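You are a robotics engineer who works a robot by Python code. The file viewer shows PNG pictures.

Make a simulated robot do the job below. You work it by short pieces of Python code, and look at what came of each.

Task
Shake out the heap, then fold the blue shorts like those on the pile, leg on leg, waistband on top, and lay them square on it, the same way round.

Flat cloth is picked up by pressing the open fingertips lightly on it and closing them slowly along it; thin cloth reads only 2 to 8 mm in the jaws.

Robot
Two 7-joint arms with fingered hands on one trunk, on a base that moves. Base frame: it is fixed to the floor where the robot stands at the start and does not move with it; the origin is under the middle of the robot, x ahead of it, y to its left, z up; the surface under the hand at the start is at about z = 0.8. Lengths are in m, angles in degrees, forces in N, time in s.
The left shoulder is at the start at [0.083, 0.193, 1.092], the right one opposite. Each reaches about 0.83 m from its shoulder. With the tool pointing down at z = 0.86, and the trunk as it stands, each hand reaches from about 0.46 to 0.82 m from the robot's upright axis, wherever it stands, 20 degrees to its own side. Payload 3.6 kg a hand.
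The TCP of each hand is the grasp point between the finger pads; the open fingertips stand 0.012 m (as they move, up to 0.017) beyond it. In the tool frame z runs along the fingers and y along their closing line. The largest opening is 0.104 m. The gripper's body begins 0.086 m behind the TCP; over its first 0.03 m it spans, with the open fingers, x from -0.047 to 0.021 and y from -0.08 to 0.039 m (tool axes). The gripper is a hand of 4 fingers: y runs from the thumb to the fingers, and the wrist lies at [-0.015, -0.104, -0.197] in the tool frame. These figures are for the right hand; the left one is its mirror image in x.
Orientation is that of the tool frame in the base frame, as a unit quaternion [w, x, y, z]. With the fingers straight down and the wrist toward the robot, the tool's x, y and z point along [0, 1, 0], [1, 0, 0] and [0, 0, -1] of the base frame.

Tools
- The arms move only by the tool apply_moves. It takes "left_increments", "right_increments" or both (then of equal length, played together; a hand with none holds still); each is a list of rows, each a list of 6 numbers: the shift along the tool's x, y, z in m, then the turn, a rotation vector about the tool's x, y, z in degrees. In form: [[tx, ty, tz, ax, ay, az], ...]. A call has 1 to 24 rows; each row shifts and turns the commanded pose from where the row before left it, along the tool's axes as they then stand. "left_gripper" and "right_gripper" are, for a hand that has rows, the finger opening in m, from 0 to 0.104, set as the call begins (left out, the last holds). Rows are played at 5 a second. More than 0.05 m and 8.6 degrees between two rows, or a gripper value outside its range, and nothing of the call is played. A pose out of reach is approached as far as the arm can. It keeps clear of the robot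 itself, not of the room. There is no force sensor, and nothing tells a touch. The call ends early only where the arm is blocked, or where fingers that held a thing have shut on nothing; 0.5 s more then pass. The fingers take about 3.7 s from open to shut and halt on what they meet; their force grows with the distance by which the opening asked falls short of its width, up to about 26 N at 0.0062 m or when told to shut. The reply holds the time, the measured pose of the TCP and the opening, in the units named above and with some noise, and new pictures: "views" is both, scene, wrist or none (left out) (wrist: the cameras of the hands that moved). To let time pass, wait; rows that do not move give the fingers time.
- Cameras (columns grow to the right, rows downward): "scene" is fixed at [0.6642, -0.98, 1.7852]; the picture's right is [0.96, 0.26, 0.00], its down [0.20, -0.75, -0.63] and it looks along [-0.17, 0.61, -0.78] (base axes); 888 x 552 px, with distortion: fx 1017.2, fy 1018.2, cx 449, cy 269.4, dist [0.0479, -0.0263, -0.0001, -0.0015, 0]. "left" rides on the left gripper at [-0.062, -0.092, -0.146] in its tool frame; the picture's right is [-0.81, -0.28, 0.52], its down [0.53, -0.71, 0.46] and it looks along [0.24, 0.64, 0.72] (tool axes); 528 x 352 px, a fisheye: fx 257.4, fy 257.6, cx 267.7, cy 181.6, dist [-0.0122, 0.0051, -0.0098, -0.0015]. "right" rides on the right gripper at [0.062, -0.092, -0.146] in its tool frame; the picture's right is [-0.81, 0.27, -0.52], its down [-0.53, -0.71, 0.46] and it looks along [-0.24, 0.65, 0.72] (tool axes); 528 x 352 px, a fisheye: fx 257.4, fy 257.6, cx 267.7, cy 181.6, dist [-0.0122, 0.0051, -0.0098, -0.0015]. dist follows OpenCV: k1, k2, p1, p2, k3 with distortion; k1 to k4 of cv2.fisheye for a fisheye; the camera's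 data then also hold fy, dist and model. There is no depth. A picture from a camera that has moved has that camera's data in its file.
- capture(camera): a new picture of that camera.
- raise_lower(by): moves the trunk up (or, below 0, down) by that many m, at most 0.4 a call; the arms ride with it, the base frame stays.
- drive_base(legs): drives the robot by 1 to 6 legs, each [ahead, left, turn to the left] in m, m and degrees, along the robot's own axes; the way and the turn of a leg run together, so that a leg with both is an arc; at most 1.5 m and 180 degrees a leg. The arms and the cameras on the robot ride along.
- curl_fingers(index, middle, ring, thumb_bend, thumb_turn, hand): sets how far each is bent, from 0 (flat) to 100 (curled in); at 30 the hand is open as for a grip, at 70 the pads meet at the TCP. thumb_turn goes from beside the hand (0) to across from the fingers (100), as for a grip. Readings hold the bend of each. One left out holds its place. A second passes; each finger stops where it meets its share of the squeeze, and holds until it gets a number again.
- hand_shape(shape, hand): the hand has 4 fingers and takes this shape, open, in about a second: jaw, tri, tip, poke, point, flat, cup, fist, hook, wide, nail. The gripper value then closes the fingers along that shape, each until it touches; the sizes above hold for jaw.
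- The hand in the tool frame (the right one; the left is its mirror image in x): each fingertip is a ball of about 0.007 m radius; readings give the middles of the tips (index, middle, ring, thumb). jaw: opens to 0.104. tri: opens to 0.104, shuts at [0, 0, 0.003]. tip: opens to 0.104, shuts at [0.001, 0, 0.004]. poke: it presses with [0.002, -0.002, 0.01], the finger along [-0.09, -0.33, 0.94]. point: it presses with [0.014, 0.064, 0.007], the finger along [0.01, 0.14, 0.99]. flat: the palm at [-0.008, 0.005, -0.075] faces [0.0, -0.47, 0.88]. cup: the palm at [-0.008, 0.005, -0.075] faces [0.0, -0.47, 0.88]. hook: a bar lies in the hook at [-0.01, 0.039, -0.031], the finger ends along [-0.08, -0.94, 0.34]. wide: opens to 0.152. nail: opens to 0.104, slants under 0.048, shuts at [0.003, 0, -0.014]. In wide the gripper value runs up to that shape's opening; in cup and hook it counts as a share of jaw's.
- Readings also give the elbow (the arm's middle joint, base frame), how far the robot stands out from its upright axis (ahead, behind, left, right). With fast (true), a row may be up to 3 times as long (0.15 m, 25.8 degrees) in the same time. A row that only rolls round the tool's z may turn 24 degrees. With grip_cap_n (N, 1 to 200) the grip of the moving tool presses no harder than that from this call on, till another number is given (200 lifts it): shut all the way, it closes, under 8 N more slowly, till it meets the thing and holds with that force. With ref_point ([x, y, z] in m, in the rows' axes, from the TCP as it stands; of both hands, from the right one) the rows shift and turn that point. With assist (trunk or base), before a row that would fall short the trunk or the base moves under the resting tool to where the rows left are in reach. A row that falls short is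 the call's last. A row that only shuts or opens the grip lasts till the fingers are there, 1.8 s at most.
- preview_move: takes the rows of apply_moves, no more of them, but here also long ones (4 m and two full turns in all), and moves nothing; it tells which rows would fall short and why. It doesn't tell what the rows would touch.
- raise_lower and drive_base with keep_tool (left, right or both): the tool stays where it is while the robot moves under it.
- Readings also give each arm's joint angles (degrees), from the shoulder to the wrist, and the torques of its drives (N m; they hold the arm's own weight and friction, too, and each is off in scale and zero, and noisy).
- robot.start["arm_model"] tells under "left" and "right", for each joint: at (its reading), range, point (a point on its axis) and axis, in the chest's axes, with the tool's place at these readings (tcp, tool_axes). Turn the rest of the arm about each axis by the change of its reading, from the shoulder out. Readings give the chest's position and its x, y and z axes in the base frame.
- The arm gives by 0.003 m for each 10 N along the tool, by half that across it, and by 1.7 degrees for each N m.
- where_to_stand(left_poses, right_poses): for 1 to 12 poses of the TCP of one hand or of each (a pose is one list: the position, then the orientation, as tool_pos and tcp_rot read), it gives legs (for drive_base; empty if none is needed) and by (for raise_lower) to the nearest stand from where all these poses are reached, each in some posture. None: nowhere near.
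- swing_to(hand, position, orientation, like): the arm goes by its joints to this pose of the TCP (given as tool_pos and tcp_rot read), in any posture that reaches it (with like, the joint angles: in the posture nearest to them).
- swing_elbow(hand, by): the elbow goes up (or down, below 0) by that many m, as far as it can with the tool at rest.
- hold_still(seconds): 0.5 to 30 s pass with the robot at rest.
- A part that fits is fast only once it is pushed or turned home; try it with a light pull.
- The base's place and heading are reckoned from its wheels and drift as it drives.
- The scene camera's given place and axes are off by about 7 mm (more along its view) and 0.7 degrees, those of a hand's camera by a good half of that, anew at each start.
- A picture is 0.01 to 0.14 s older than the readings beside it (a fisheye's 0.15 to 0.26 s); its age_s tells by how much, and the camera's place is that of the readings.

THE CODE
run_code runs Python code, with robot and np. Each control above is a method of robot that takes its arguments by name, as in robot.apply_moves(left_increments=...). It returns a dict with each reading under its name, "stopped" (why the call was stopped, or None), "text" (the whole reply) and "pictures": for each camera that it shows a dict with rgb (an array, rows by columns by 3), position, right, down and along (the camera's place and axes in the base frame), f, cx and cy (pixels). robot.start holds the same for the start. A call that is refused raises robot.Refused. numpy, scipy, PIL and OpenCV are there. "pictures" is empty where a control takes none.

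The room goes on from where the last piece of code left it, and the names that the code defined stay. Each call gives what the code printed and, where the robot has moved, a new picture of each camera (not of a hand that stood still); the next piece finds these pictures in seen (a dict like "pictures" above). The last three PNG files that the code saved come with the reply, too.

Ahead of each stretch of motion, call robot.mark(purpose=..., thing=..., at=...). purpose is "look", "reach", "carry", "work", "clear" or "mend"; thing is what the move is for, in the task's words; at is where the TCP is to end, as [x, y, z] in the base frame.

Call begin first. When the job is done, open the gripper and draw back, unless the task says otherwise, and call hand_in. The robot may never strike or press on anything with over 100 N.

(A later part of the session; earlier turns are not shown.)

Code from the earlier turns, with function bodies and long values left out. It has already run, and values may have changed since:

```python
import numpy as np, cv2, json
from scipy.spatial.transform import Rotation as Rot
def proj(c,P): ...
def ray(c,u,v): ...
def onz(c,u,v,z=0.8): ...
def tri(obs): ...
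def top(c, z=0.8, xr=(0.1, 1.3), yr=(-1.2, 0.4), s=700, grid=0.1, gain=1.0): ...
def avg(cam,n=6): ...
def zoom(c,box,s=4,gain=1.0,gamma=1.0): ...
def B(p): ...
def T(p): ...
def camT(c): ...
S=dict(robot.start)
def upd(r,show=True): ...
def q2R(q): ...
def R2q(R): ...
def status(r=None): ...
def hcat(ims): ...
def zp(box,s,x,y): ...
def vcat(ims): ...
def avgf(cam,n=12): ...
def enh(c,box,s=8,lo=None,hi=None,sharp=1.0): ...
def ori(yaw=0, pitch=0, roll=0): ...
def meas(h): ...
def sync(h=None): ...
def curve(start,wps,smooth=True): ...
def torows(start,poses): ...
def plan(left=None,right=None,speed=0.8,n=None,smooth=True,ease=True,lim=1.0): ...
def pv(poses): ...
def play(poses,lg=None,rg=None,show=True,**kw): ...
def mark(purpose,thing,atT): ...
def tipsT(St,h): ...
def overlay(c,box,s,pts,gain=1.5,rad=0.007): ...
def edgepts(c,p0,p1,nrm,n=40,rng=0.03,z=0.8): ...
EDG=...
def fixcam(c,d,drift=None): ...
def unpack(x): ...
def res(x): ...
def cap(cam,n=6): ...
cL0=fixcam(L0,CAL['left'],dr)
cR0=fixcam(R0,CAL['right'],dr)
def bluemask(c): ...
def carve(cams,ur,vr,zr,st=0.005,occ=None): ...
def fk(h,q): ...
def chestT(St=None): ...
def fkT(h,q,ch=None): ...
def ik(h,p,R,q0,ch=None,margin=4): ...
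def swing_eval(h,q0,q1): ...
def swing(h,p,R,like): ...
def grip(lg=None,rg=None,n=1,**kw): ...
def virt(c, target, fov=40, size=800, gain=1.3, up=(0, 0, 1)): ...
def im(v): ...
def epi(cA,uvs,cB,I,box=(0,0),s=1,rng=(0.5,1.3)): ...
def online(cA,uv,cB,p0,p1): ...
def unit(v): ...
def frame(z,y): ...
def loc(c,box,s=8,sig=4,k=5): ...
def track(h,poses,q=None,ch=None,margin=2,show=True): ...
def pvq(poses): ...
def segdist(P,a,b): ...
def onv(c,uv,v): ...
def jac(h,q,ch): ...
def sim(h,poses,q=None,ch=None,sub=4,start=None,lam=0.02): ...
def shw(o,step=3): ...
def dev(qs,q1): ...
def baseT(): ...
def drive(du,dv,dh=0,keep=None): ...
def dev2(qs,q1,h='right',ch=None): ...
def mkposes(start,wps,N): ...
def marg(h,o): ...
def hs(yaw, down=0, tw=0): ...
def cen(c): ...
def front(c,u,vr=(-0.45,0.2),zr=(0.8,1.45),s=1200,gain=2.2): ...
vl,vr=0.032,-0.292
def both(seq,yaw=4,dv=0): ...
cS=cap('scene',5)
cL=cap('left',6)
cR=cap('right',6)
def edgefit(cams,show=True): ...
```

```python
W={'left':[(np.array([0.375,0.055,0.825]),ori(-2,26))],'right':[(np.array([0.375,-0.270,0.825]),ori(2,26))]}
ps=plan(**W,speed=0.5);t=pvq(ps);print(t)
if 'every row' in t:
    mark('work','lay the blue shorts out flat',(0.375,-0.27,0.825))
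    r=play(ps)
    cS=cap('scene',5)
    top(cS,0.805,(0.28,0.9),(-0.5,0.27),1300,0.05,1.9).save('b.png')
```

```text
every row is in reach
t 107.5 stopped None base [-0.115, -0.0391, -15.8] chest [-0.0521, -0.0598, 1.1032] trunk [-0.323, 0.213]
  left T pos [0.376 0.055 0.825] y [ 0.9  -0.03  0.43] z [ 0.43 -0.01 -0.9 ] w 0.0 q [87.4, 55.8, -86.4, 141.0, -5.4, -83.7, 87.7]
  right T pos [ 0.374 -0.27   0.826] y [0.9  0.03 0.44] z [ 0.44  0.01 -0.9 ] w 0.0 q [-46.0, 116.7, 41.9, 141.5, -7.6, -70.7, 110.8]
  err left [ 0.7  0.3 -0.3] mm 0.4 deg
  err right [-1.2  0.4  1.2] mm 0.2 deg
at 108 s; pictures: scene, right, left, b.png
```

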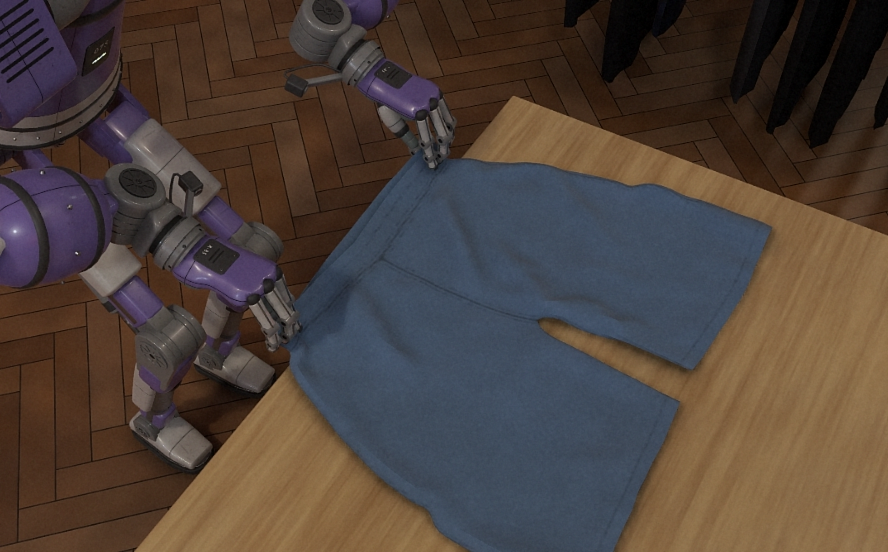

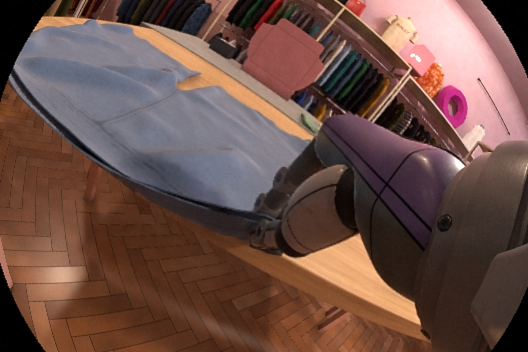

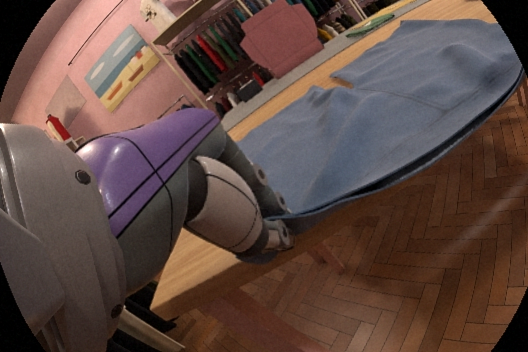

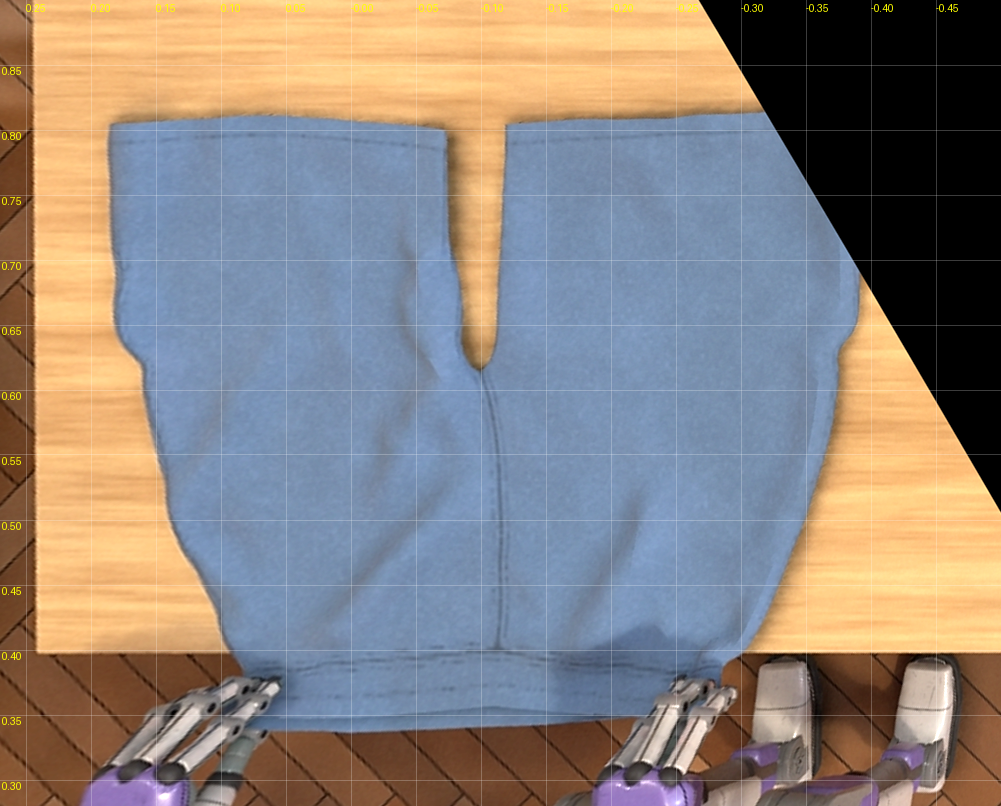

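```python
print('trousers',tri([(cS,605,80),(cL0,190,302)]),tri([(cS,735,102),(cL0,190,286)]),tri([(cS,605,80),(cL0,183,315)]))
for uv in[(605,80),(735,102),(770,132)]: print([onz(cS,*uv,z).round(2) for z in(0.2,0.4,0.6)])
def chest_at(bu,bv,hd=0):
    c,Rc=chestT();b,h=baseT();Rz=Rot.from_euler('z',hd-h,degrees=True).as_matrix()
    return np.r_[bu,bv,0]+Rz@(c-np.r_[b,0]),Rz@Rc
def tocur(poses,bu,bv,hd=0):
    b,h=baseT();Rz=Rot.from_euler('z',h-hd,degrees=True).as_matrix()
    return [(np.r_[b,0]+Rz@(np.array(p)-np.r_[bu,bv,0]),Rz@R) for p,R in poses]
for bu,bv0,bv1 in[(0.12,0.07,-0.19),(0.10,0.09,-0.2),(0.13,0.1,-0.2)]:
    near=[((0.425,0.09,0.90),ori(100)),((0.425,0.09,0.811),ori(100)),((0.425,0.03,0.95),ori(95))]
    far=[((0.755,0.17,0.90),ori(-80)),((0.755,0.17,0.811),ori(-80)),((0.755,0.03,1.0),ori(-85))]
    near2=[((0.425,-0.23,0.95),ori(85)),((0.425,-0.30,0.82),ori(80))]
    far2=[((0.755,-0.23,1.0),ori(-85)),((0.755,-0.37,0.82),ori(-90))]
    P={'right':tocur(near,bu,bv0)+tocur(near2,bu,bv1),'left':tocur(far,bu,bv0)+tocur(far2,bu,bv1)}
    print(bu,bv0,bv1,pvq(P))
    for h,seed in(('right',[130,50,-80,120,100,-60,-20]),('right',[-40,130,90,120,100,-60,-20]),('left',[130,30,-80,70,110,-70,-20])):
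        q=np.array(seed,float);s=''
        for p,R in P[h]:
            q,e=ik(h,p,R,q,margin=1);s+=f' {q.round().astype(int).tolist()}{e:.0f}'
        print('  ',h,s)
```

```text
trousers (array([0.4828, 0.3935, 0.7748]), [array([ 3.4, -8. ]), array([5.7, 0.6])]) (array([0.6084, 0.7561, 0.484 ]), [array([-2.6,  5. ]), array([-2.5, -0.4])]) (array([0.4583, 0.4638, 0.7241]), [array([  4.3, -12.8]), array([8.2, 0.3])])
[array([0.25, 1.03, 0.2 ]), array([0.33, 0.8 , 0.4 ]), array([0.41, 0.57, 0.6 ])]
[array([0.54, 1.11, 0.2 ]), array([0.59, 0.87, 0.4 ]), array([0.63, 0.63, 0.6 ])]
[array([0.65, 1.05, 0.2 ]), array([0.68, 0.82, 0.4 ]), array([0.71, 0.59, 0.6 ])]
0.12 0.07 -0.19 left hand would fall short: row 5 (row 5: the arm is stretched; short by 0.086 m and 2.0 degrees; the last pose is in reach with the trunk moved by -0.15 m; with assist the robot looks for a place from which the rows are in reach) | right hand would fall short: row 1, 2, 5 (row 1: joint 4 at its end (1 is at the shoulder); short by 0.257 m and 88.0 degrees; the last pose is in reach with the trunk moved by 0.05 m; with assist the robot looks for a place from which the rows are in reach)
   right  [122, 39, -87, 136, 93, -55, -4]0 [111, 39, -96, 133, 77, -50, -6]0 [126, 53, -79, 141, 105, -60, -7]0 [127, 54, -79, 143, 100, -60, 6]4 [104, 72, -89, 143, 82, -48, -12]9
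   right  [-51, 141, 85, 136, 95, -49, -4]0 [-63, 142, 77, 133, 78, -44, -4]0 [-48, 126, 94, 141, 107, -56, -9]0 [-43, 126, 90, 143, 102, -54, 4]5 [-55, 110, 67, 143, 82, -41, -11]9
   left  [118, 30, -79, 60, 112, -72, -54]0 [110, 28, -80, 57, 110, -65, -60]0 [130, 7, -78, 42, 113, -79, -50]0 [130, 7, -78, 42, 113, -79, -50]0 [114, -20, -82, 11, 112, -62, -68]18
0.1 0.09 -0.2 left hand would fall short: row 3, 5 (row 3: the arm is stretched; short by 0.008 m and 0.0 degrees; no clear posture reaches the last pose from here; it does with the base 0.1 m ahead and 0.0 to the left; it does with the tool turned by [-8.0, -29.0, 0.0] degrees about the base axes; with assist the robot looks for a place from which the rows are in reach) | right hand would fall short: row 1 (row 1: joint 4 at its end (1 is at the shoulder); short by 0.226 m and 86.0 degrees; another posture of the arm reaches the last pose; with assist the robot looks for a place from which the rows are in reach)
   right  [121, 43, -87, 134, 97, -56, -12]0 [111, 43, -95, 131, 83, -50, -14]0 [126, 57, -80, 137, 109, -61, -15]0 [128, 51, -81, 140, 98, -59, 5]0 [110, 68, -95, 142, 77, -47, -6]0
   right  [-52, 137, 85, 134, 100, -50, -13]0 [-62, 138, 77, 131, 84, -44, -13]0 [-47, 123, 92, 137, 111, -58, -17]0 [-45, 128, 91, 140, 100, -54, 4]0 [-62, 112, 77, 142, 78, -44, -6]0
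   left  [119, 23, -79, 50, 112, -73, -57]0 [111, 21, -80, 46, 111, -67, -64]0 [132, -8, -77, 12, 114, -84, -63]2 [131, 0, -77, 24, 113, -83, -60]0 [114, -18, -83, 11, 113, -61, -70]26
0.13 0.1 -0.2 left hand would fall short: row 5 (row 5: the arm is stretched; short by 0.043 m and 1.0 degrees; the last pose is in reach with the trunk moved by -0.1 m; with assist the robot looks for a place from which the rows are in reach) | right hand would fall short: row 1, 2, 4, 5 (row 1: joint 4 at its end (1 is at the shoulder); short by 0.247 m and 90.0 degrees; the last pose is in reach with the trunk moved by 0.05 m; with assist the robot looks for a place from which the rows are in reach)
   right  [121, 46, -87, 140, 95, -55, -7]0 [110, 46, -96, 138, 78, -50, -9]0 [125, 60, -78, 143, 110, -61, -13]2 [127, 51, -79, 143, 99, -60, 9]9 [100, 69, -86, 143, 81, -50, -11]16
   right  [-51, 134, 85, 140, 97, -50, -8]0 [-63, 135, 76, 138, 78, -44, -8]0 [-46, 119, 92, 143, 112, -57, -15]2 [-38, 129, 84, 143, 103, -50, 6]9 [-45, 114, 56, 143, 83, -36, -8]16
   left  [119, 29, -80, 64, 110, -70, -49]0 [110, 28, -82, 61, 109, -63, -55]0 [130, 5, -79, 43, 113, -77, -46]0 [129, 11, -78, 49, 113, -78, -47]0 [114, -19, -82, 11, 111, -65, -69]9
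at 108 s; pictures: scene
```

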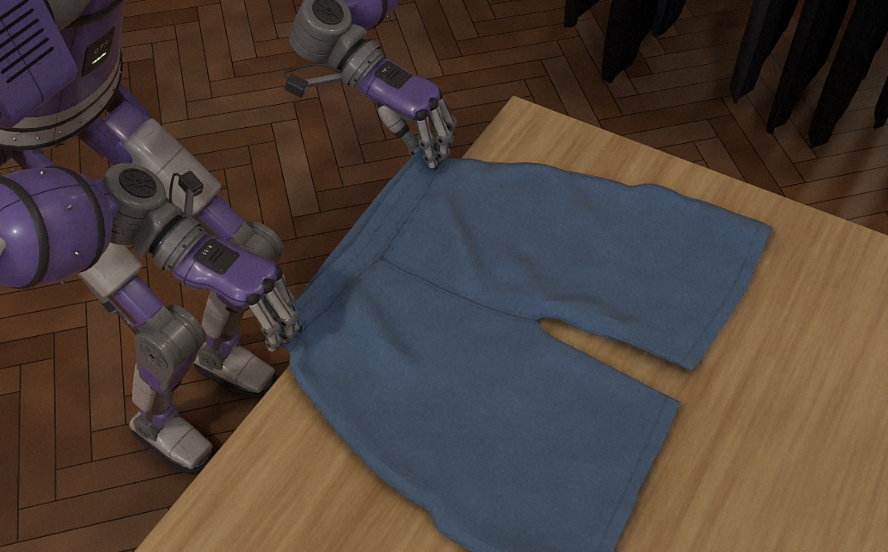

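```python
def wrist(h,p,R): return np.array(p)+R@np.array([-0.015 if h=='right' else 0.015,-0.104,-0.197])
def sho(h,ch): return ch[0]+ch[1]@np.array([0.02,0.1926 if h=='left' else -0.1926,0])
keyA={'right':[((0.425,0.09,0.811),ori(100)),((0.425,0.01,0.94),ori(95))],'left':[((0.755,0.17,0.811),ori(-80)),((0.755,0.01,0.99),ori(-85))]}
keyB={'right':[((0.425,-0.21,0.94),ori(85)),((0.425,-0.30,0.82),ori(80))],'left':[((0.755,-0.21,0.99),ori(-85)),((0.755,-0.37,0.82),ori(-90))]}
def chestgap(h,p,R,ch):
    pts=[wrist(h,p,R),np.array(p)+R@np.array([0.062 if h=='right' else -0.062,-0.092,-0.146]),np.array(p)+R@np.array([0,0.04,-0.08])]
    g=[]
    for P in pts:
        l=ch[1].T@(P-ch[0]);g.append(np.linalg.norm(np.maximum(np.abs(l-[0,0,-0.05])-[0.11,0.2,0.2],0)))
    return min(g)
best=[]
for hd in(0,-10,-20,-30):
    bb=[]
    for bu in np.arange(0.04,0.22,0.01):
        for bv in np.arange(-0.05,0.25,0.01):
            m=[]
            for key,dv in((keyA,0),(keyB,-0.22)):
                ch=chest_at(bu,bv+dv,hd)
                for p,R in key['left']: m.append(0.595-np.linalg.norm(wrist('left',p,R)-sho('left',ch)))
                for p,R in key['right']: m.append(np.linalg.norm(wrist('right',p,R)-sho('right',ch))-0.235);m.append(chestgap('right',p,R,ch)-0.07)
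            bb.append((round(min(m),3),round(bu,2),round(bv,2),np.round(m,2)))
    bb.sort(key=lambda x:-x[0]);print(hd,bb[0],bb[3][:3],bb[8][:3])
cL=cap('left',4)
hcat([im(virt(cL0,(0.65,0.7,0.8),90,700,1.6)),im(virt(cR0,(0.65,0.7,0.8),70,700,1.6))]).save('a.png')
```

```text
0 (np.float64(-0.021), np.float64(0.11), np.float64(-0.05), array([ 0.01,  0.02,  0.13,  0.07,  0.07, -0.01,  0.02, -0.02,  0.05, -0.02,  0.01,  0.04])) (np.float64(-0.026), np.float64(0.1), np.float64(-0.05)) (np.float64(-0.029), np.float64(0.12), np.float64(-0.03))
-10 (np.float64(-0.003), np.float64(0.09), np.float64(-0.05), array([ 0.02,  0.03,  0.18,  0.08,  0.12,  0.01,  0.03, -0.  ,  0.1 , -0.  ,  0.07,  0.07])) (np.float64(-0.006), np.float64(0.1), np.float64(-0.01)) (np.float64(-0.009), np.float64(0.11), np.float64(0.03))
-20 (np.float64(0.01), np.float64(0.08), np.float64(-0.01), array([0.04, 0.05, 0.2 , 0.08, 0.15, 0.03, 0.05, 0.01, 0.13, 0.01, 0.11, 0.09])) (np.float64(0.009), np.float64(0.08), np.float64(0.0)) (np.float64(0.008), np.float64(0.11), np.float64(0.07))
-30 (np.float64(0.027), np.float64(0.12), np.float64(0.12), array([0.12, 0.09, 0.15, 0.09, 0.12, 0.04, 0.09, 0.03, 0.1 , 0.03, 0.11, 0.12])) (np.float64(0.025), np.float64(0.14), np.float64(0.15)) (np.float64(0.024), np.float64(0.15), np.float64(0.17))
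at 108 s; pictures: a.png
```

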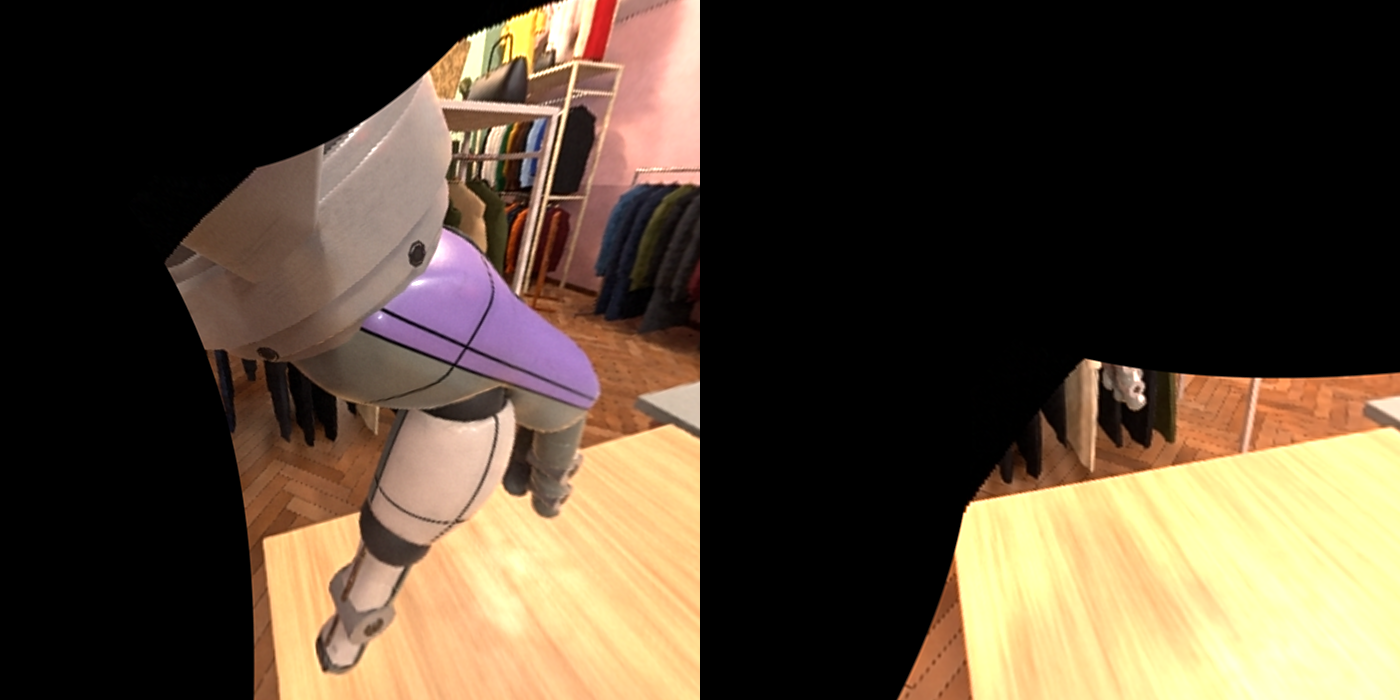

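```python
vv=virt(cL0,(0.65,0.7,0.8),90,700,1.6)
for a,b in[((735,102),(286,441)),((770,132),(310,445)),((815,145),(332,440))]: print(tri([(cS,*a),(vv,*b)])[0])
for dv in(0,-0.12):
  for hd in(-30,-40,-50):
    bb=[]
    for bu in np.arange(0.04,0.24,0.01):
        for bv in np.arange(-0.2,0.25,0.01):
            m=[]
            for key,d in((keyA,0),(keyB,dv)):
                ch=chest_at(bu,bv+d,hd)
                for p,R in key['left']: m.append(0.595-np.linalg.norm(wrist('left',p,R)-sho('left',ch)))
                for p,R in key['right']: m.append(np.linalg.norm(wrist('right',p,R)-sho('right',ch))-0.235);m.append(chestgap('right',p,R,ch)-0.07)
            bb.append((round(min(m),3),round(bu,2),round(bv,2),np.round(m,2)))
    bb.sort(key=lambda x:-x[0]);print(dv,hd,[float(x) for x in bb[0][:3]],bb[0][3],[float(x) for x in bb[6][:3]])
```

```text
[0.5176 1.2567 0.0833]
[0.6243 1.2329 0.0509]
[0.7337 1.2415 0.0487]
0 -30 [-0.015, 0.09, -0.07] [ 0.05  0.08  0.25  0.03  0.2  -0.01  0.06 -0.01  0.14  0.06  0.15  0.16] [-0.017, 0.11, -0.04]
0 -40 [-0.009, 0.09, -0.02] [ 0.07  0.1   0.25  0.03  0.21 -0.01  0.07 -0.01  0.18  0.09  0.2   0.2 ] [-0.012, 0.08, -0.03]
0 -50 [-0.005, 0.1, 0.03] [ 0.1   0.12  0.25  0.02  0.22 -0.    0.08  0.    0.22  0.12  0.26  0.24] [-0.007, 0.11, 0.05]
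-0.12 -30 [0.013, 0.11, 0.03] [0.1  0.1  0.18 0.06 0.14 0.01 0.08 0.01 0.11 0.04 0.13 0.13] [0.01, 0.09, 0.0]
-0.12 -40 [0.023, 0.13, 0.1] [0.14 0.13 0.17 0.05 0.15 0.02 0.11 0.02 0.14 0.07 0.17 0.17] [0.022, 0.2, 0.18]
-0.12 -50 [0.032, 0.2, 0.21] [0.23 0.19 0.13 0.05 0.13 0.03 0.14 0.03 0.16 0.1  0.21 0.22] [0.029, 0.23, 0.23]
at 108 s; pictures: none, as the robot has not moved
```

```python
bu,bv0,bv1,hd=0.12,0.12,-0.11,-28
P={h:tocur(keyA[h],bu,bv0,hd)+tocur(keyB[h],bu,bv1,hd) for h in keyA}
for h,seed in(('right',[125,40,-80,120,120,-60,-30]),('left',[125,40,-80,80,100,-70,-20])):
    q=np.array(seed,float)
    for p,R in P[h]:
        q,e=ik(h,p,R,q,margin=1);print(h,q.round(),round(e,1),pvq({h:[(p,R)]})[-150:])
```

```text
right [114.  14. -97. 114.  97. -53. -34.] 0.0 m and 24.0 degrees; the last pose is in reach with the trunk moved by 0.1 m; with assist the robot looks for a place from which the rows are in reach)
right [125.  29. -83. 120. 115. -65. -35.] 0.0 0.276 m and 108.0 degrees; another posture of the arm reaches the last pose; with assist the robot looks for a place from which the rows are in reach)
right [127.  30. -85. 124. 109. -59. -21.] 0.0 0.289 m and 101.0 degrees; another posture of the arm reaches the last pose; with assist the robot looks for a place from which the rows are in reach)
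right [114.  45. -94. 123. 100. -53. -37.] 0.0 every row is in reach
left [105.  72. -82.  86. 112. -53. -49.] 0.0 every row is in reach
left [129.  49. -82.  77. 109. -71. -29.] 0.0 every row is in reach
left [129.  50. -81.  78. 109. -71. -30.] 0.0 every row is in reach
left [113.  21. -84.  49. 106. -56. -42.] 0.0 every row is in reach
at 108 s; pictures: scene
```

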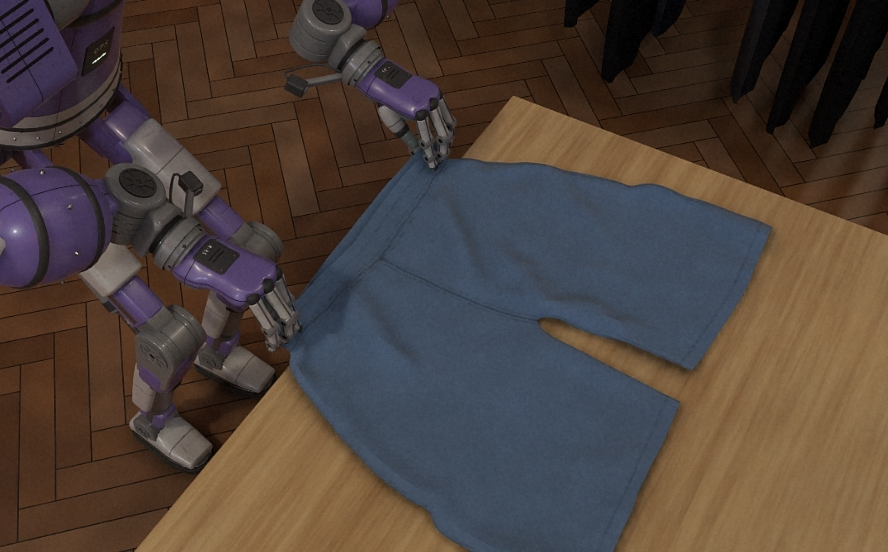

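```python
mark('clear','the blue shorts',(0.39,-0.29,0.97))
r=grip(lg=0.104,rg=0.104,n=4,show=False)
print(S['left_gripper_width'],S['right_gripper_width'],S['time'])
ps=plan(left=[((0.372,0.065,0.88),ori(-5,18)),((0.42,0.12,0.99),ori(-30,5))],right=[((0.372,-0.28,0.88),ori(5,18)),((0.39,-0.30,1.0),ori(25,5))],speed=0.7)
t=pvq(ps);print(t)
if 'every row' in t and S['left_gripper_width']>0.095:
    r=play(ps)
    cS=cap('scene',5)
    top(cS,0.805,(0.28,0.9),(-0.5,0.27),1300,0.05,1.9).save('b.png')
```

```text
0.0945 0.0982 109.7
left hand would fall short: row 2 (row 2: joint 4 at its end (1 is at the shoulder); short by 0.011 m and 2.0 degrees; another posture of the arm reaches the last pose; with assist the robot looks for a place from which the rows are in reach)
at 110 s; pictures: scene, right, left
```

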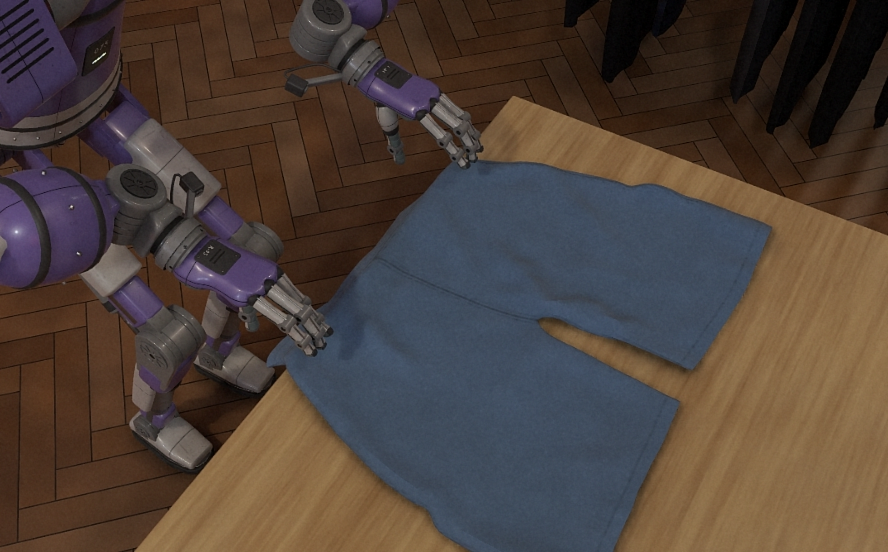

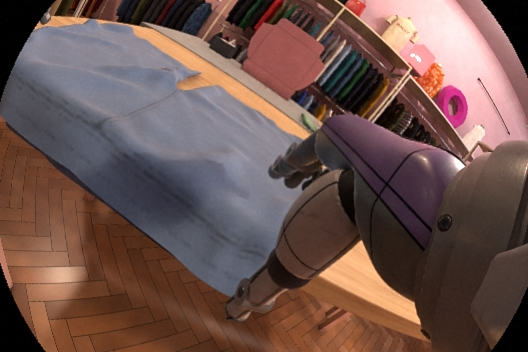

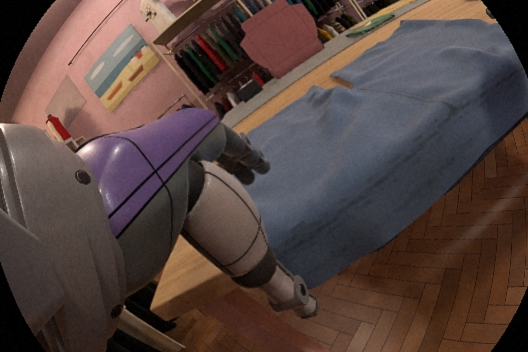

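```python
Lpre=tocur([((0.755,0.17,0.95),ori(-80))],bu,bv0,hd)[0]
ps=plan(left=[((0.385,0.075,0.885),ori(-8,16)),Lpre],right=[((0.38,-0.28,0.885),ori(8,16)),((0.37,-0.30,1.0),ori(45,0))],speed=0.75)
t=pvq(ps);print(t)
for h in ps:
    o=sim(h,ps[h],lam=0.01,sub=2);print(h,len(o),o[-1][0].round(),marg(h,o),max(x[1] for x in o))
qs=o[-1][0]
Rpre=tocur([((0.425,0.06,0.95),ori(100))],bu,bv0,hd)[0]
for like in([125,30,-85,120,110,-62,-35],[150,30,-85,120,110,-62,-35]):
    q1,e=ik('right',*Rpre,np.array(like,float));print(q1.round(),dev2(qs,q1))
```

```text
every row is in reach
left 11 [116.  72. -71.  88. 110. -73. -38.] (np.float64(1.0), 4) 0.008372614948656638
right 11 [  1. 112.  42. 117. 114. -52.  -7.] (np.float64(2.0), 4) 0.010390872085226826
[127.  19. -83. 117. 116. -64. -33.] [ 0.059  0.136  0.    42.41 ]
[133.  20. -89. 117. 121. -58. -37.] [ 0.061  0.13   0.    43.085]
at 112 s; pictures: scene
```

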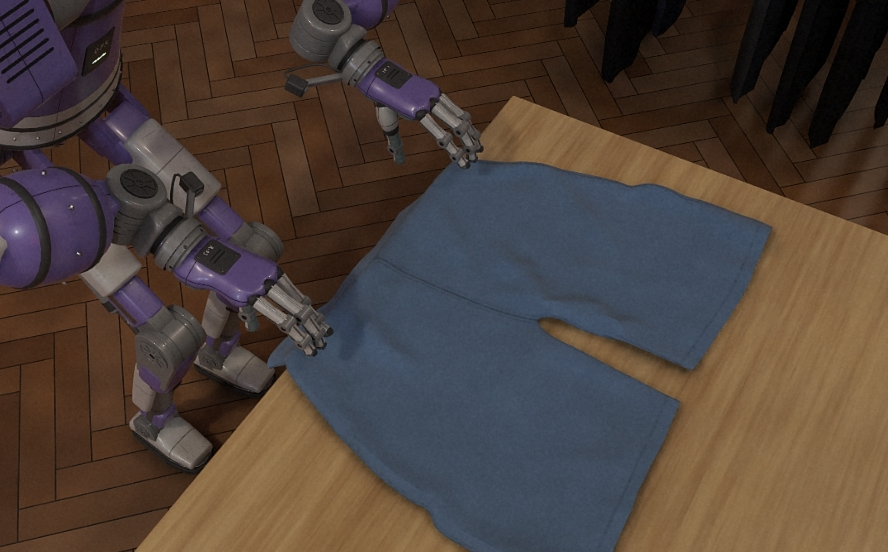

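```python
mark('clear','the blue shorts',(0.37,-0.30,1.0))
r=play(ps)
cSflat=cap('scene',5)
top(cSflat,0.805,(0.28,0.9),(-0.5,0.27),1300,0.05,1.9).save('b.png')
b,h=baseT()
mark('reach','left leg of the blue shorts',(0.755,0.17,0.95))
r=drive(bu-b[0],bv0-b[1],hd-h)
```

```text
t 114.8 stopped None base [-0.1151, -0.0391, -15.8] chest [-0.0519, -0.0598, 1.1022] trunk [-0.323, 0.213]
  left T pos [0.44  0.269 0.95 ] y [ 0.61 -0.79  0.01] z [ 0.   -0.01 -1.  ] w 0.0945 q [115.7, 72.0, -70.2, 87.7, 109.6, -72.7, -38.0]
  right T pos [ 0.37 -0.3   1.  ] y [0.71 0.71 0.  ] z [ 0.  0. -1.] w 0.0981 q [0.8, 111.4, 42.9, 117.2, 113.8, -52.2, -6.5]
  err left [0.4 0.  0.2] mm 0.3 deg
  err right [-0.1 -0.1  0.5] mm 0.1 deg
t 118.1 stopped None base [0.1427, 0.086, -43.1] chest [0.1918, 0.0371, 1.1022] trunk [-0.322, 0.214]
  left T pos [0.754 0.169 0.95 ] y [ 0.18 -0.98  0.  ] z [ 0. -0. -1.] w 0.0945 q [115.7, 72.0, -70.2, 87.8, 109.5, -72.7, -37.9]
  right T pos [ 0.429 -0.303  1.   ] y [0.95 0.3  0.  ] z [ 0.  0. -1.] w 0.0981 q [0.7, 111.5, 42.8, 117.2, 113.7, -52.1, -6.3]
base T (array([0.1152, 0.1204]), np.float64(-27.900000000000002))
at 118 s; pictures: scene, right, left, b.png
```

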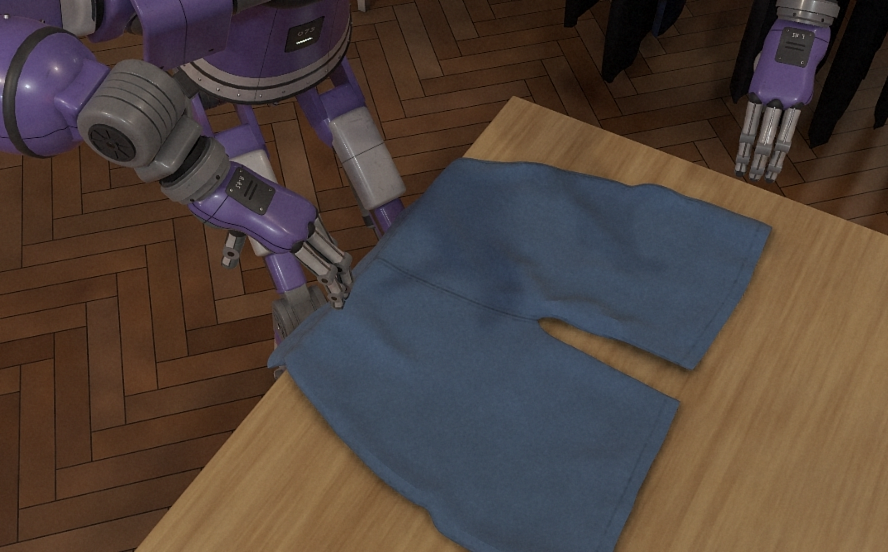

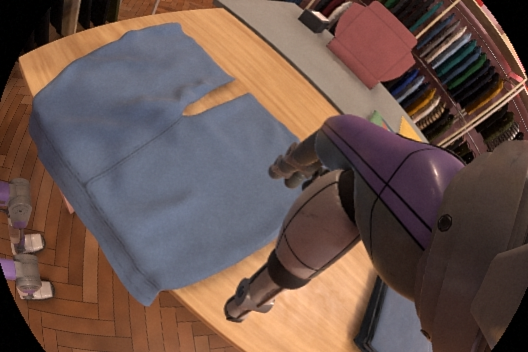

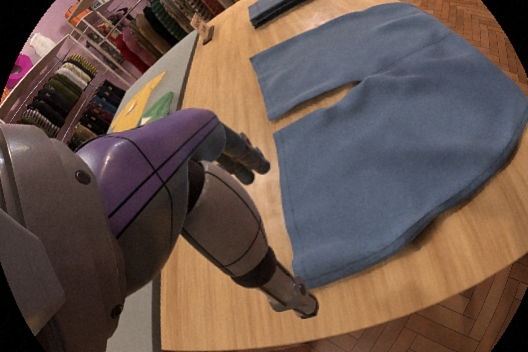

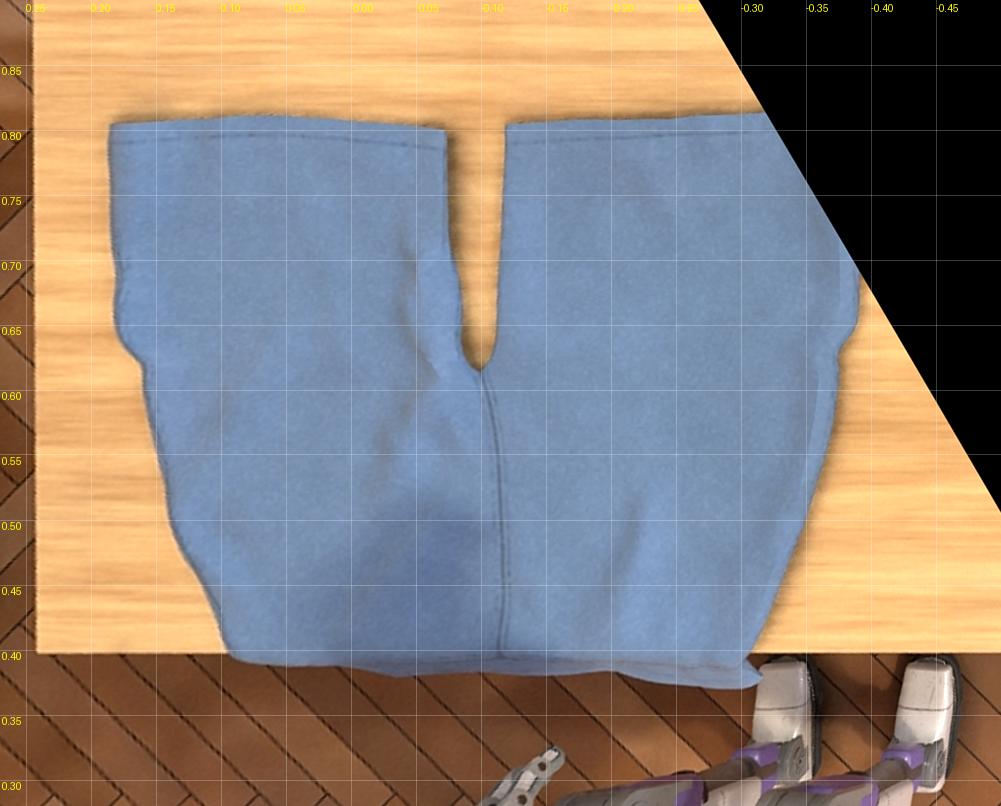

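```python
cL=cap('left',10);cR=cap('right',10);cS=cap('scene',5)
F3={'L':cL,'R':cR,'S':cS}
o=edgefit(F3)
vcat([top(cL,0.805,(0.3,0.88),(-0.5,0.27),1100,0.05,1.7),top(cR,0.805,(0.3,0.88),(-0.5,0.27),1100,0.05,1.3)]).save('a.png')
hcat([zoom(cL,(270,150,528,310),4,1.9)]).save('b.png')
hcat([overlay(cS,(210,215,370,320),5,tipsT(S,'right'),2),overlay(cS,(720,100,810,200),5,tipsT(S,'left'),2)]).save('c.png')
```

```text
L left 15 mean 0.2488 at 0.67 slope deg -0.1
L far 33 mean 1.0911 at -0.46 slope deg 0.04
R left 51 mean 0.2514 at 0.79 slope deg 0.21
R far 29 mean 1.0983 at -0.05 slope deg 0.3
S near 14 mean 0.3956 at -0.21 slope deg -0.02
S left 45 mean 0.2491 at 0.69 slope deg 0.31
at 122 s; pictures: a.png, b.png, c.png
```

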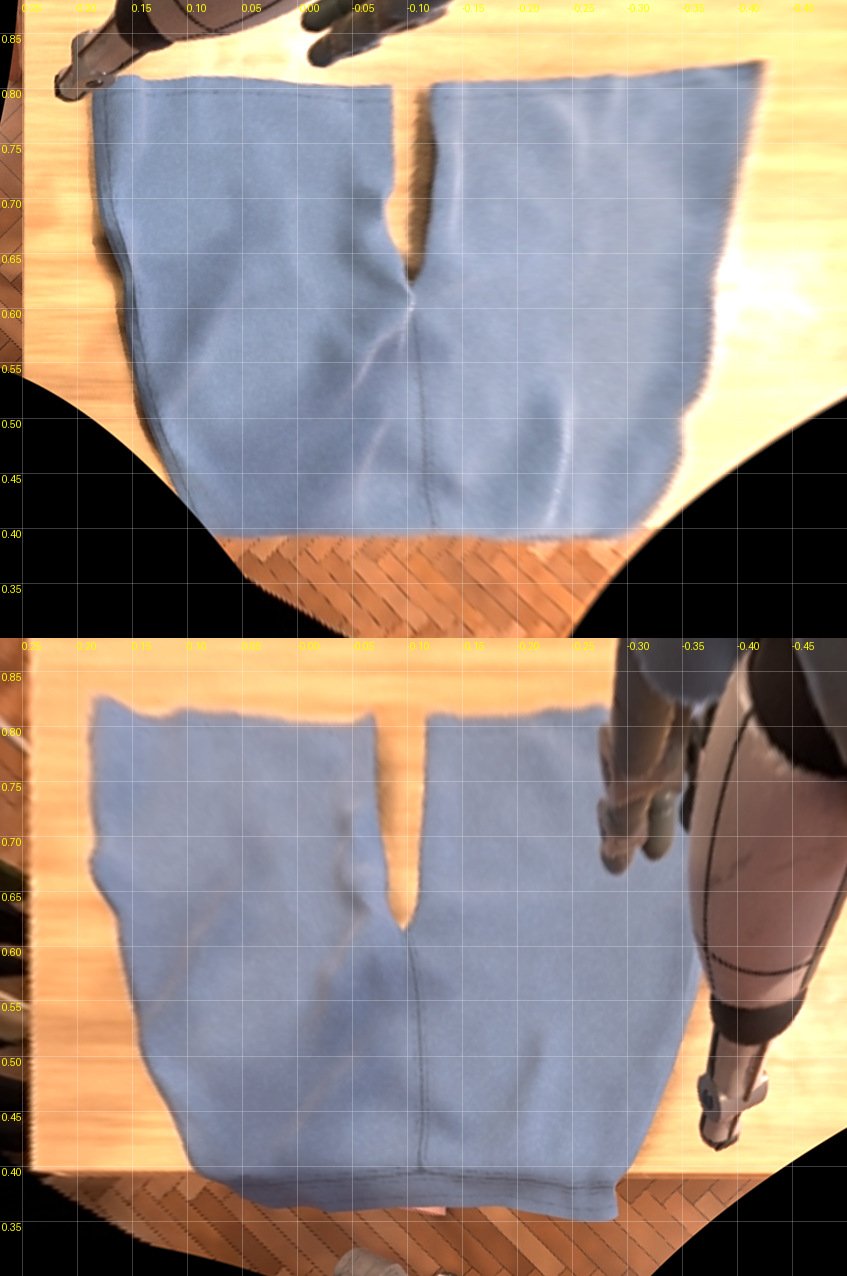

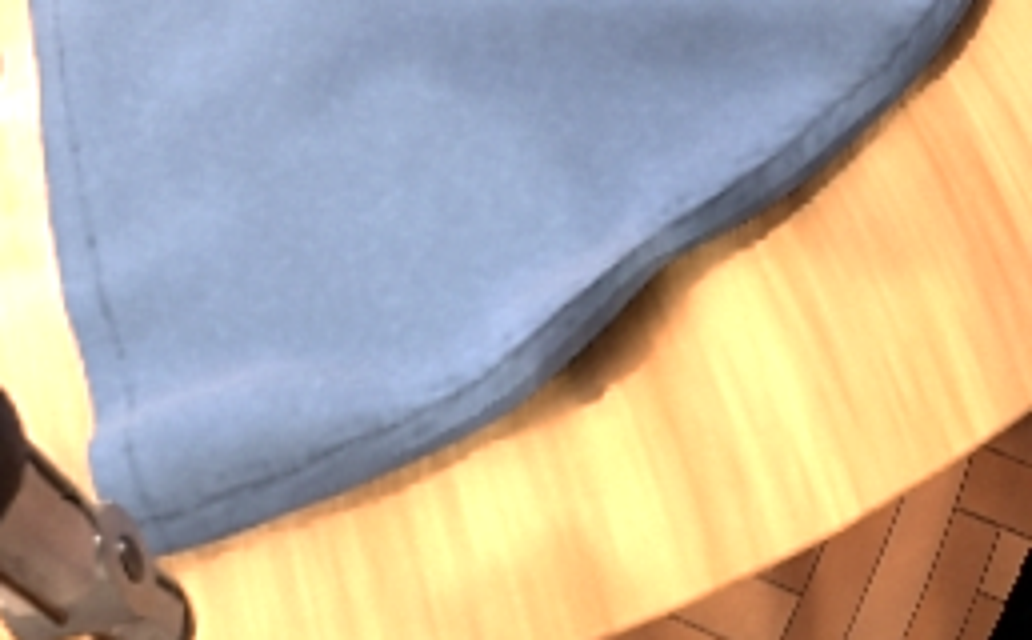

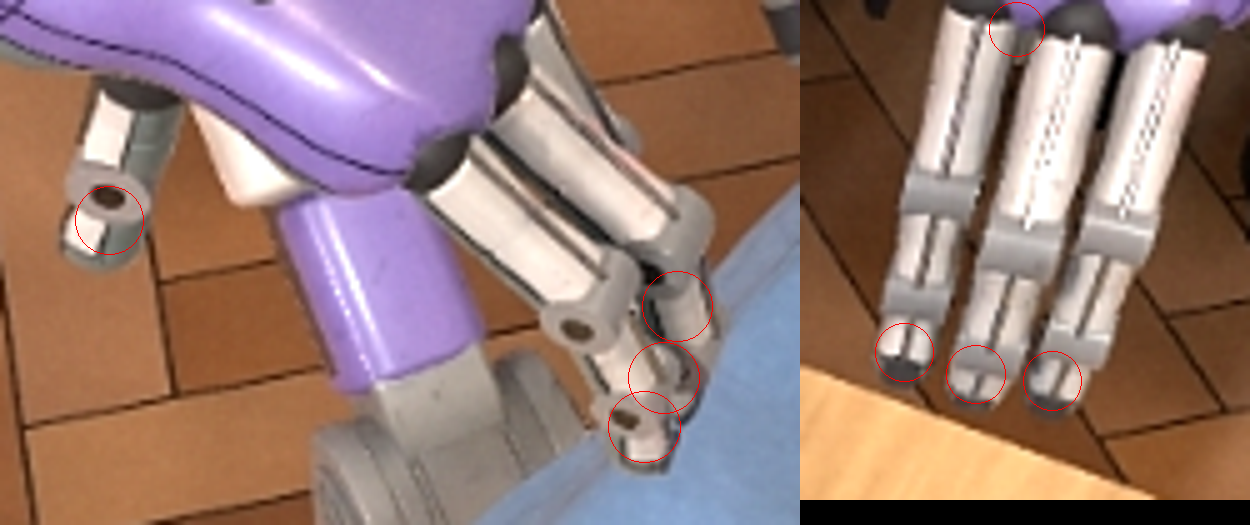

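```python
qs=np.array(S['right_joint angles'])
nP=np.array([0.432,0.088,0.811]);nR=ori(103)
tg=nP+[0,-0.005,0.10]
q1,e=ik('right',tg,nR,np.array([125,20,-88,116,110,-60,-35.]));print(q1.round(),e,dev2(qs,q1))
P=np.array([fkT('right',qs*(1-a)+q1*a)[0] for a in np.linspace(0,1,9)]);print(P.round(2).tolist())
mark('reach','left side of the blue shorts, by the waistband',nP)
try:
    r=swing('right',tg,nR,q1)
except robot.Refused as e: print('refused',e)
```

```text
[124.  14. -87. 113. 113. -61. -37.] 0.0015908847559487024 [ 0.068  0.148  0.    44.474]
[[0.43, -0.3, 1.0], [0.4, -0.34, 0.99], [0.39, -0.34, 0.96], [0.41, -0.3, 0.94], [0.45, -0.22, 0.93], [0.48, -0.13, 0.95], [0.48, -0.03, 0.96], [0.46, 0.05, 0.95], [0.43, 0.08, 0.91]]
t 126.5 stopped None base [0.143, 0.0861, -43.2] chest [0.1925, 0.0372, 1.1026] trunk [-0.322, 0.214]
  left T pos [0.754 0.169 0.95 ] y [ 0.18 -0.98  0.  ] z [ 0. -0. -1.] w 0.0945 q [116.1, 72.0, -70.8, 87.8, 109.6, -72.5, -38.0]
  right T pos [0.432 0.083 0.911] y [-0.23  0.97 -0.  ] z [ 0. -0. -1.] w 0.0981 q [120.9, 13.8, -84.7, 113.7, 110.1, -64.0, -35.2]
at 127 s; pictures: scene, right
```

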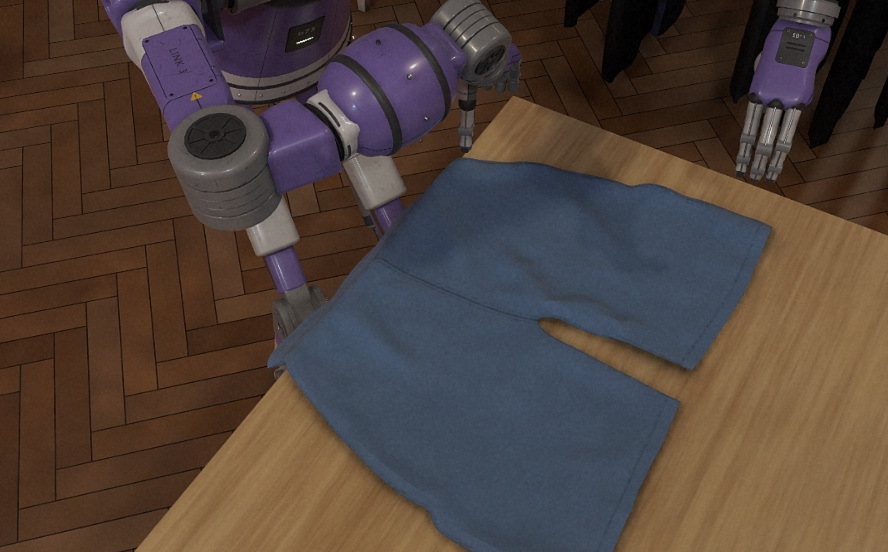

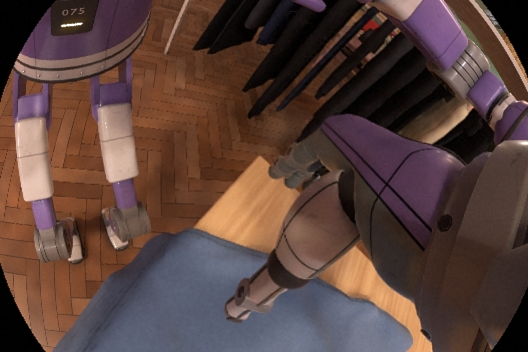

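```python
fP=np.array([0.762,0.165,0.812]);fR=ori(-85);nP=np.array([0.432,0.088,0.812])
ps=plan(left=[(fP+[0,0,0.03],fR),(fP,fR)],right=[(nP+[0,0,0.022],nR),(nP,nR)],n=9)
t=pvq(ps);print(t)
if 'every row' in t:
    mark('reach','left leg of the blue shorts',fP)
    r=play(ps,lg=0.062,rg=0.062)
    for h in('left','right'): print(h,S[h+'_fingertips'],S[h+'_bend'],tipsT(S,h)[:,2],S[h+'_joint torques'])
```

```text
every row is in reach
t 130.8 stopped None base [0.143, 0.0861, -43.1] chest [0.192, 0.0373, 1.1026] trunk [-0.322, 0.214]
  left T pos [0.763 0.165 0.813] y [ 0.09 -1.    0.01] z [-0.   -0.01 -1.  ] w 0.0626 q [99.2, 68.0, -72.0, 80.8, 112.1, -59.7, -54.7]
  right T pos [0.432 0.088 0.813] y [-0.23  0.97  0.  ] z [ 0.  0. -1.] w 0.0618 q [111.3, 13.3, -93.9, 111.4, 99.1, -57.6, -39.2]
  err left [ 0.6 -0.5  1.4] mm 0.5 deg
  err right [0.  0.5 1.2] mm 0.2 deg
left [[-0.0056, 0.0381, 0.0041], [0.0107, 0.0384, 0.0042], [0.0269, 0.0401, -0.0005], [-0.0004, -0.0394, 0.0031]] [46.0, 47.0, 46.0, 46.0, 99.0] [0.8096 0.8095 0.8142 0.81  ] [9.95, 4.23, 4.82, 0.65, 0.18, 0.07, 0.02]
right [[0.006, 0.0387, 0.0038], [-0.0112, 0.0379, 0.0041], [-0.0266, 0.0392, 0.0008], [-0.0002, -0.0391, 0.0026]] [46.0, 46.0, 46.0, 46.0, 100.0] [0.8094 0.8091 0.8125 0.8106] [11.64, -1.18, 6.87, 0.29, 0.36, 0.46, 0.08]
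at 131 s; pictures: scene, right, left
```

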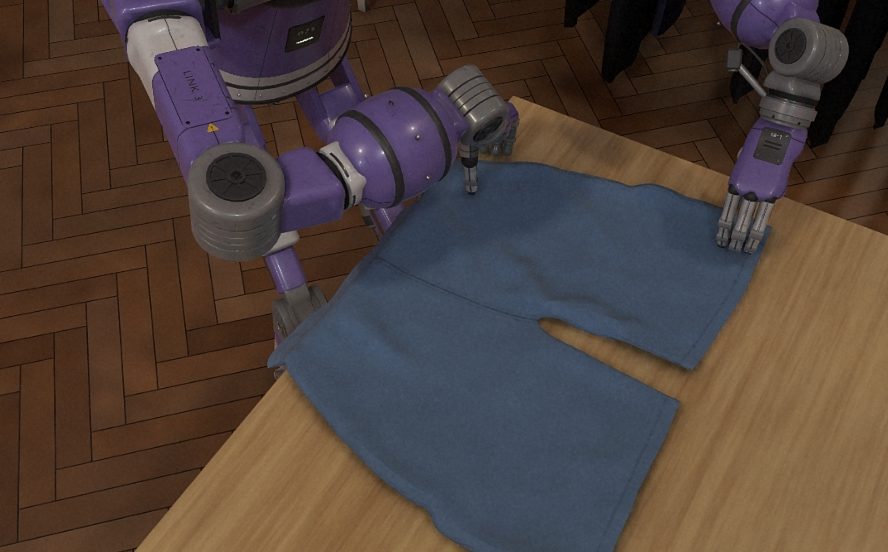

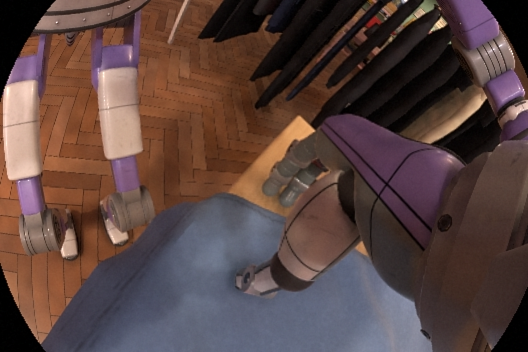

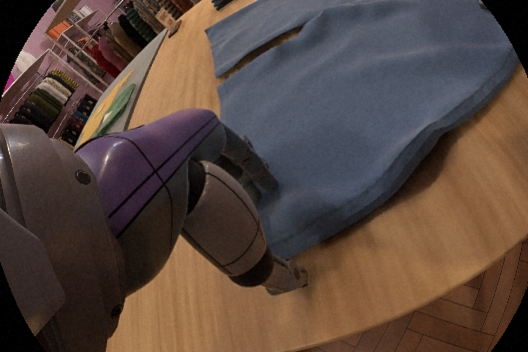

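```python
r=grip(lg=0.0,rg=0.0,n=3)
for h in('left','right'): print(h,S[h+'_fingertips'],S[h+'_bend'],tipsT(S,h)[:,2],S[h+'_joint torques'])
cL=cap('left',4);cR=cap('right',4);cS=cap('scene',3)
hcat([zoom(cL,(200,130,380,320),4,2.4),zoom(cR,(170,130,350,320),4,1.6)]).save('a.png')
hcat([zoom(cS,(420,110,560,230),5,2),zoom(cS,(670,170,810,290),5,2)]).save('b.png')
```

```text
t 134.6 stopped None base [0.143, 0.0861, -43.1] chest [0.192, 0.0373, 1.1025] trunk [-0.322, 0.214]
  left T pos [0.763 0.165 0.814] y [ 0.09 -1.    0.01] z [ 0.   -0.01 -1.  ] w 0.0 q [99.3, 68.0, -72.0, 80.8, 111.9, -59.8, -54.6]
  right T pos [0.432 0.088 0.814] y [-0.23  0.97  0.  ] z [ 0.01  0.   -1.  ] w 0.0 q [111.4, 13.3, -93.8, 111.5, 99.2, -57.6, -39.2]
  err left [ 1.  -0.3  2.5] mm 0.4 deg
  err right [-0.1  0.4  2. ] mm 0.3 deg
left [[-0.0063, 0.0058, 0.0046], [0.0115, 0.0052, 0.0043], [0.0269, -0.0004, -0.0001], [-0.0019, -0.0083, 0.0032]] [67.0, 71.0, 72.0, 70.0, 100.0] [0.8099 0.8102 0.8146 0.8112] [9.5, 3.86, 4.12, 0.83, 0.11, 0.04, 0.08]
right [[0.0067, 0.0, 0.0022], [-0.0118, -0.0004, 0.0033], [-0.0275, -0.0001, 0.0003], [0.0006, -0.0145, 0.0036]] [71.0, 71.0, 72.0, 64.0, 100.0] [0.8118 0.8108 0.8139 0.8104] [11.02, 0.02, 6.12, 0.67, 0.36, 0.14, 0.06]
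at 136 s; pictures: scene, right, left, a.png, b.png
```

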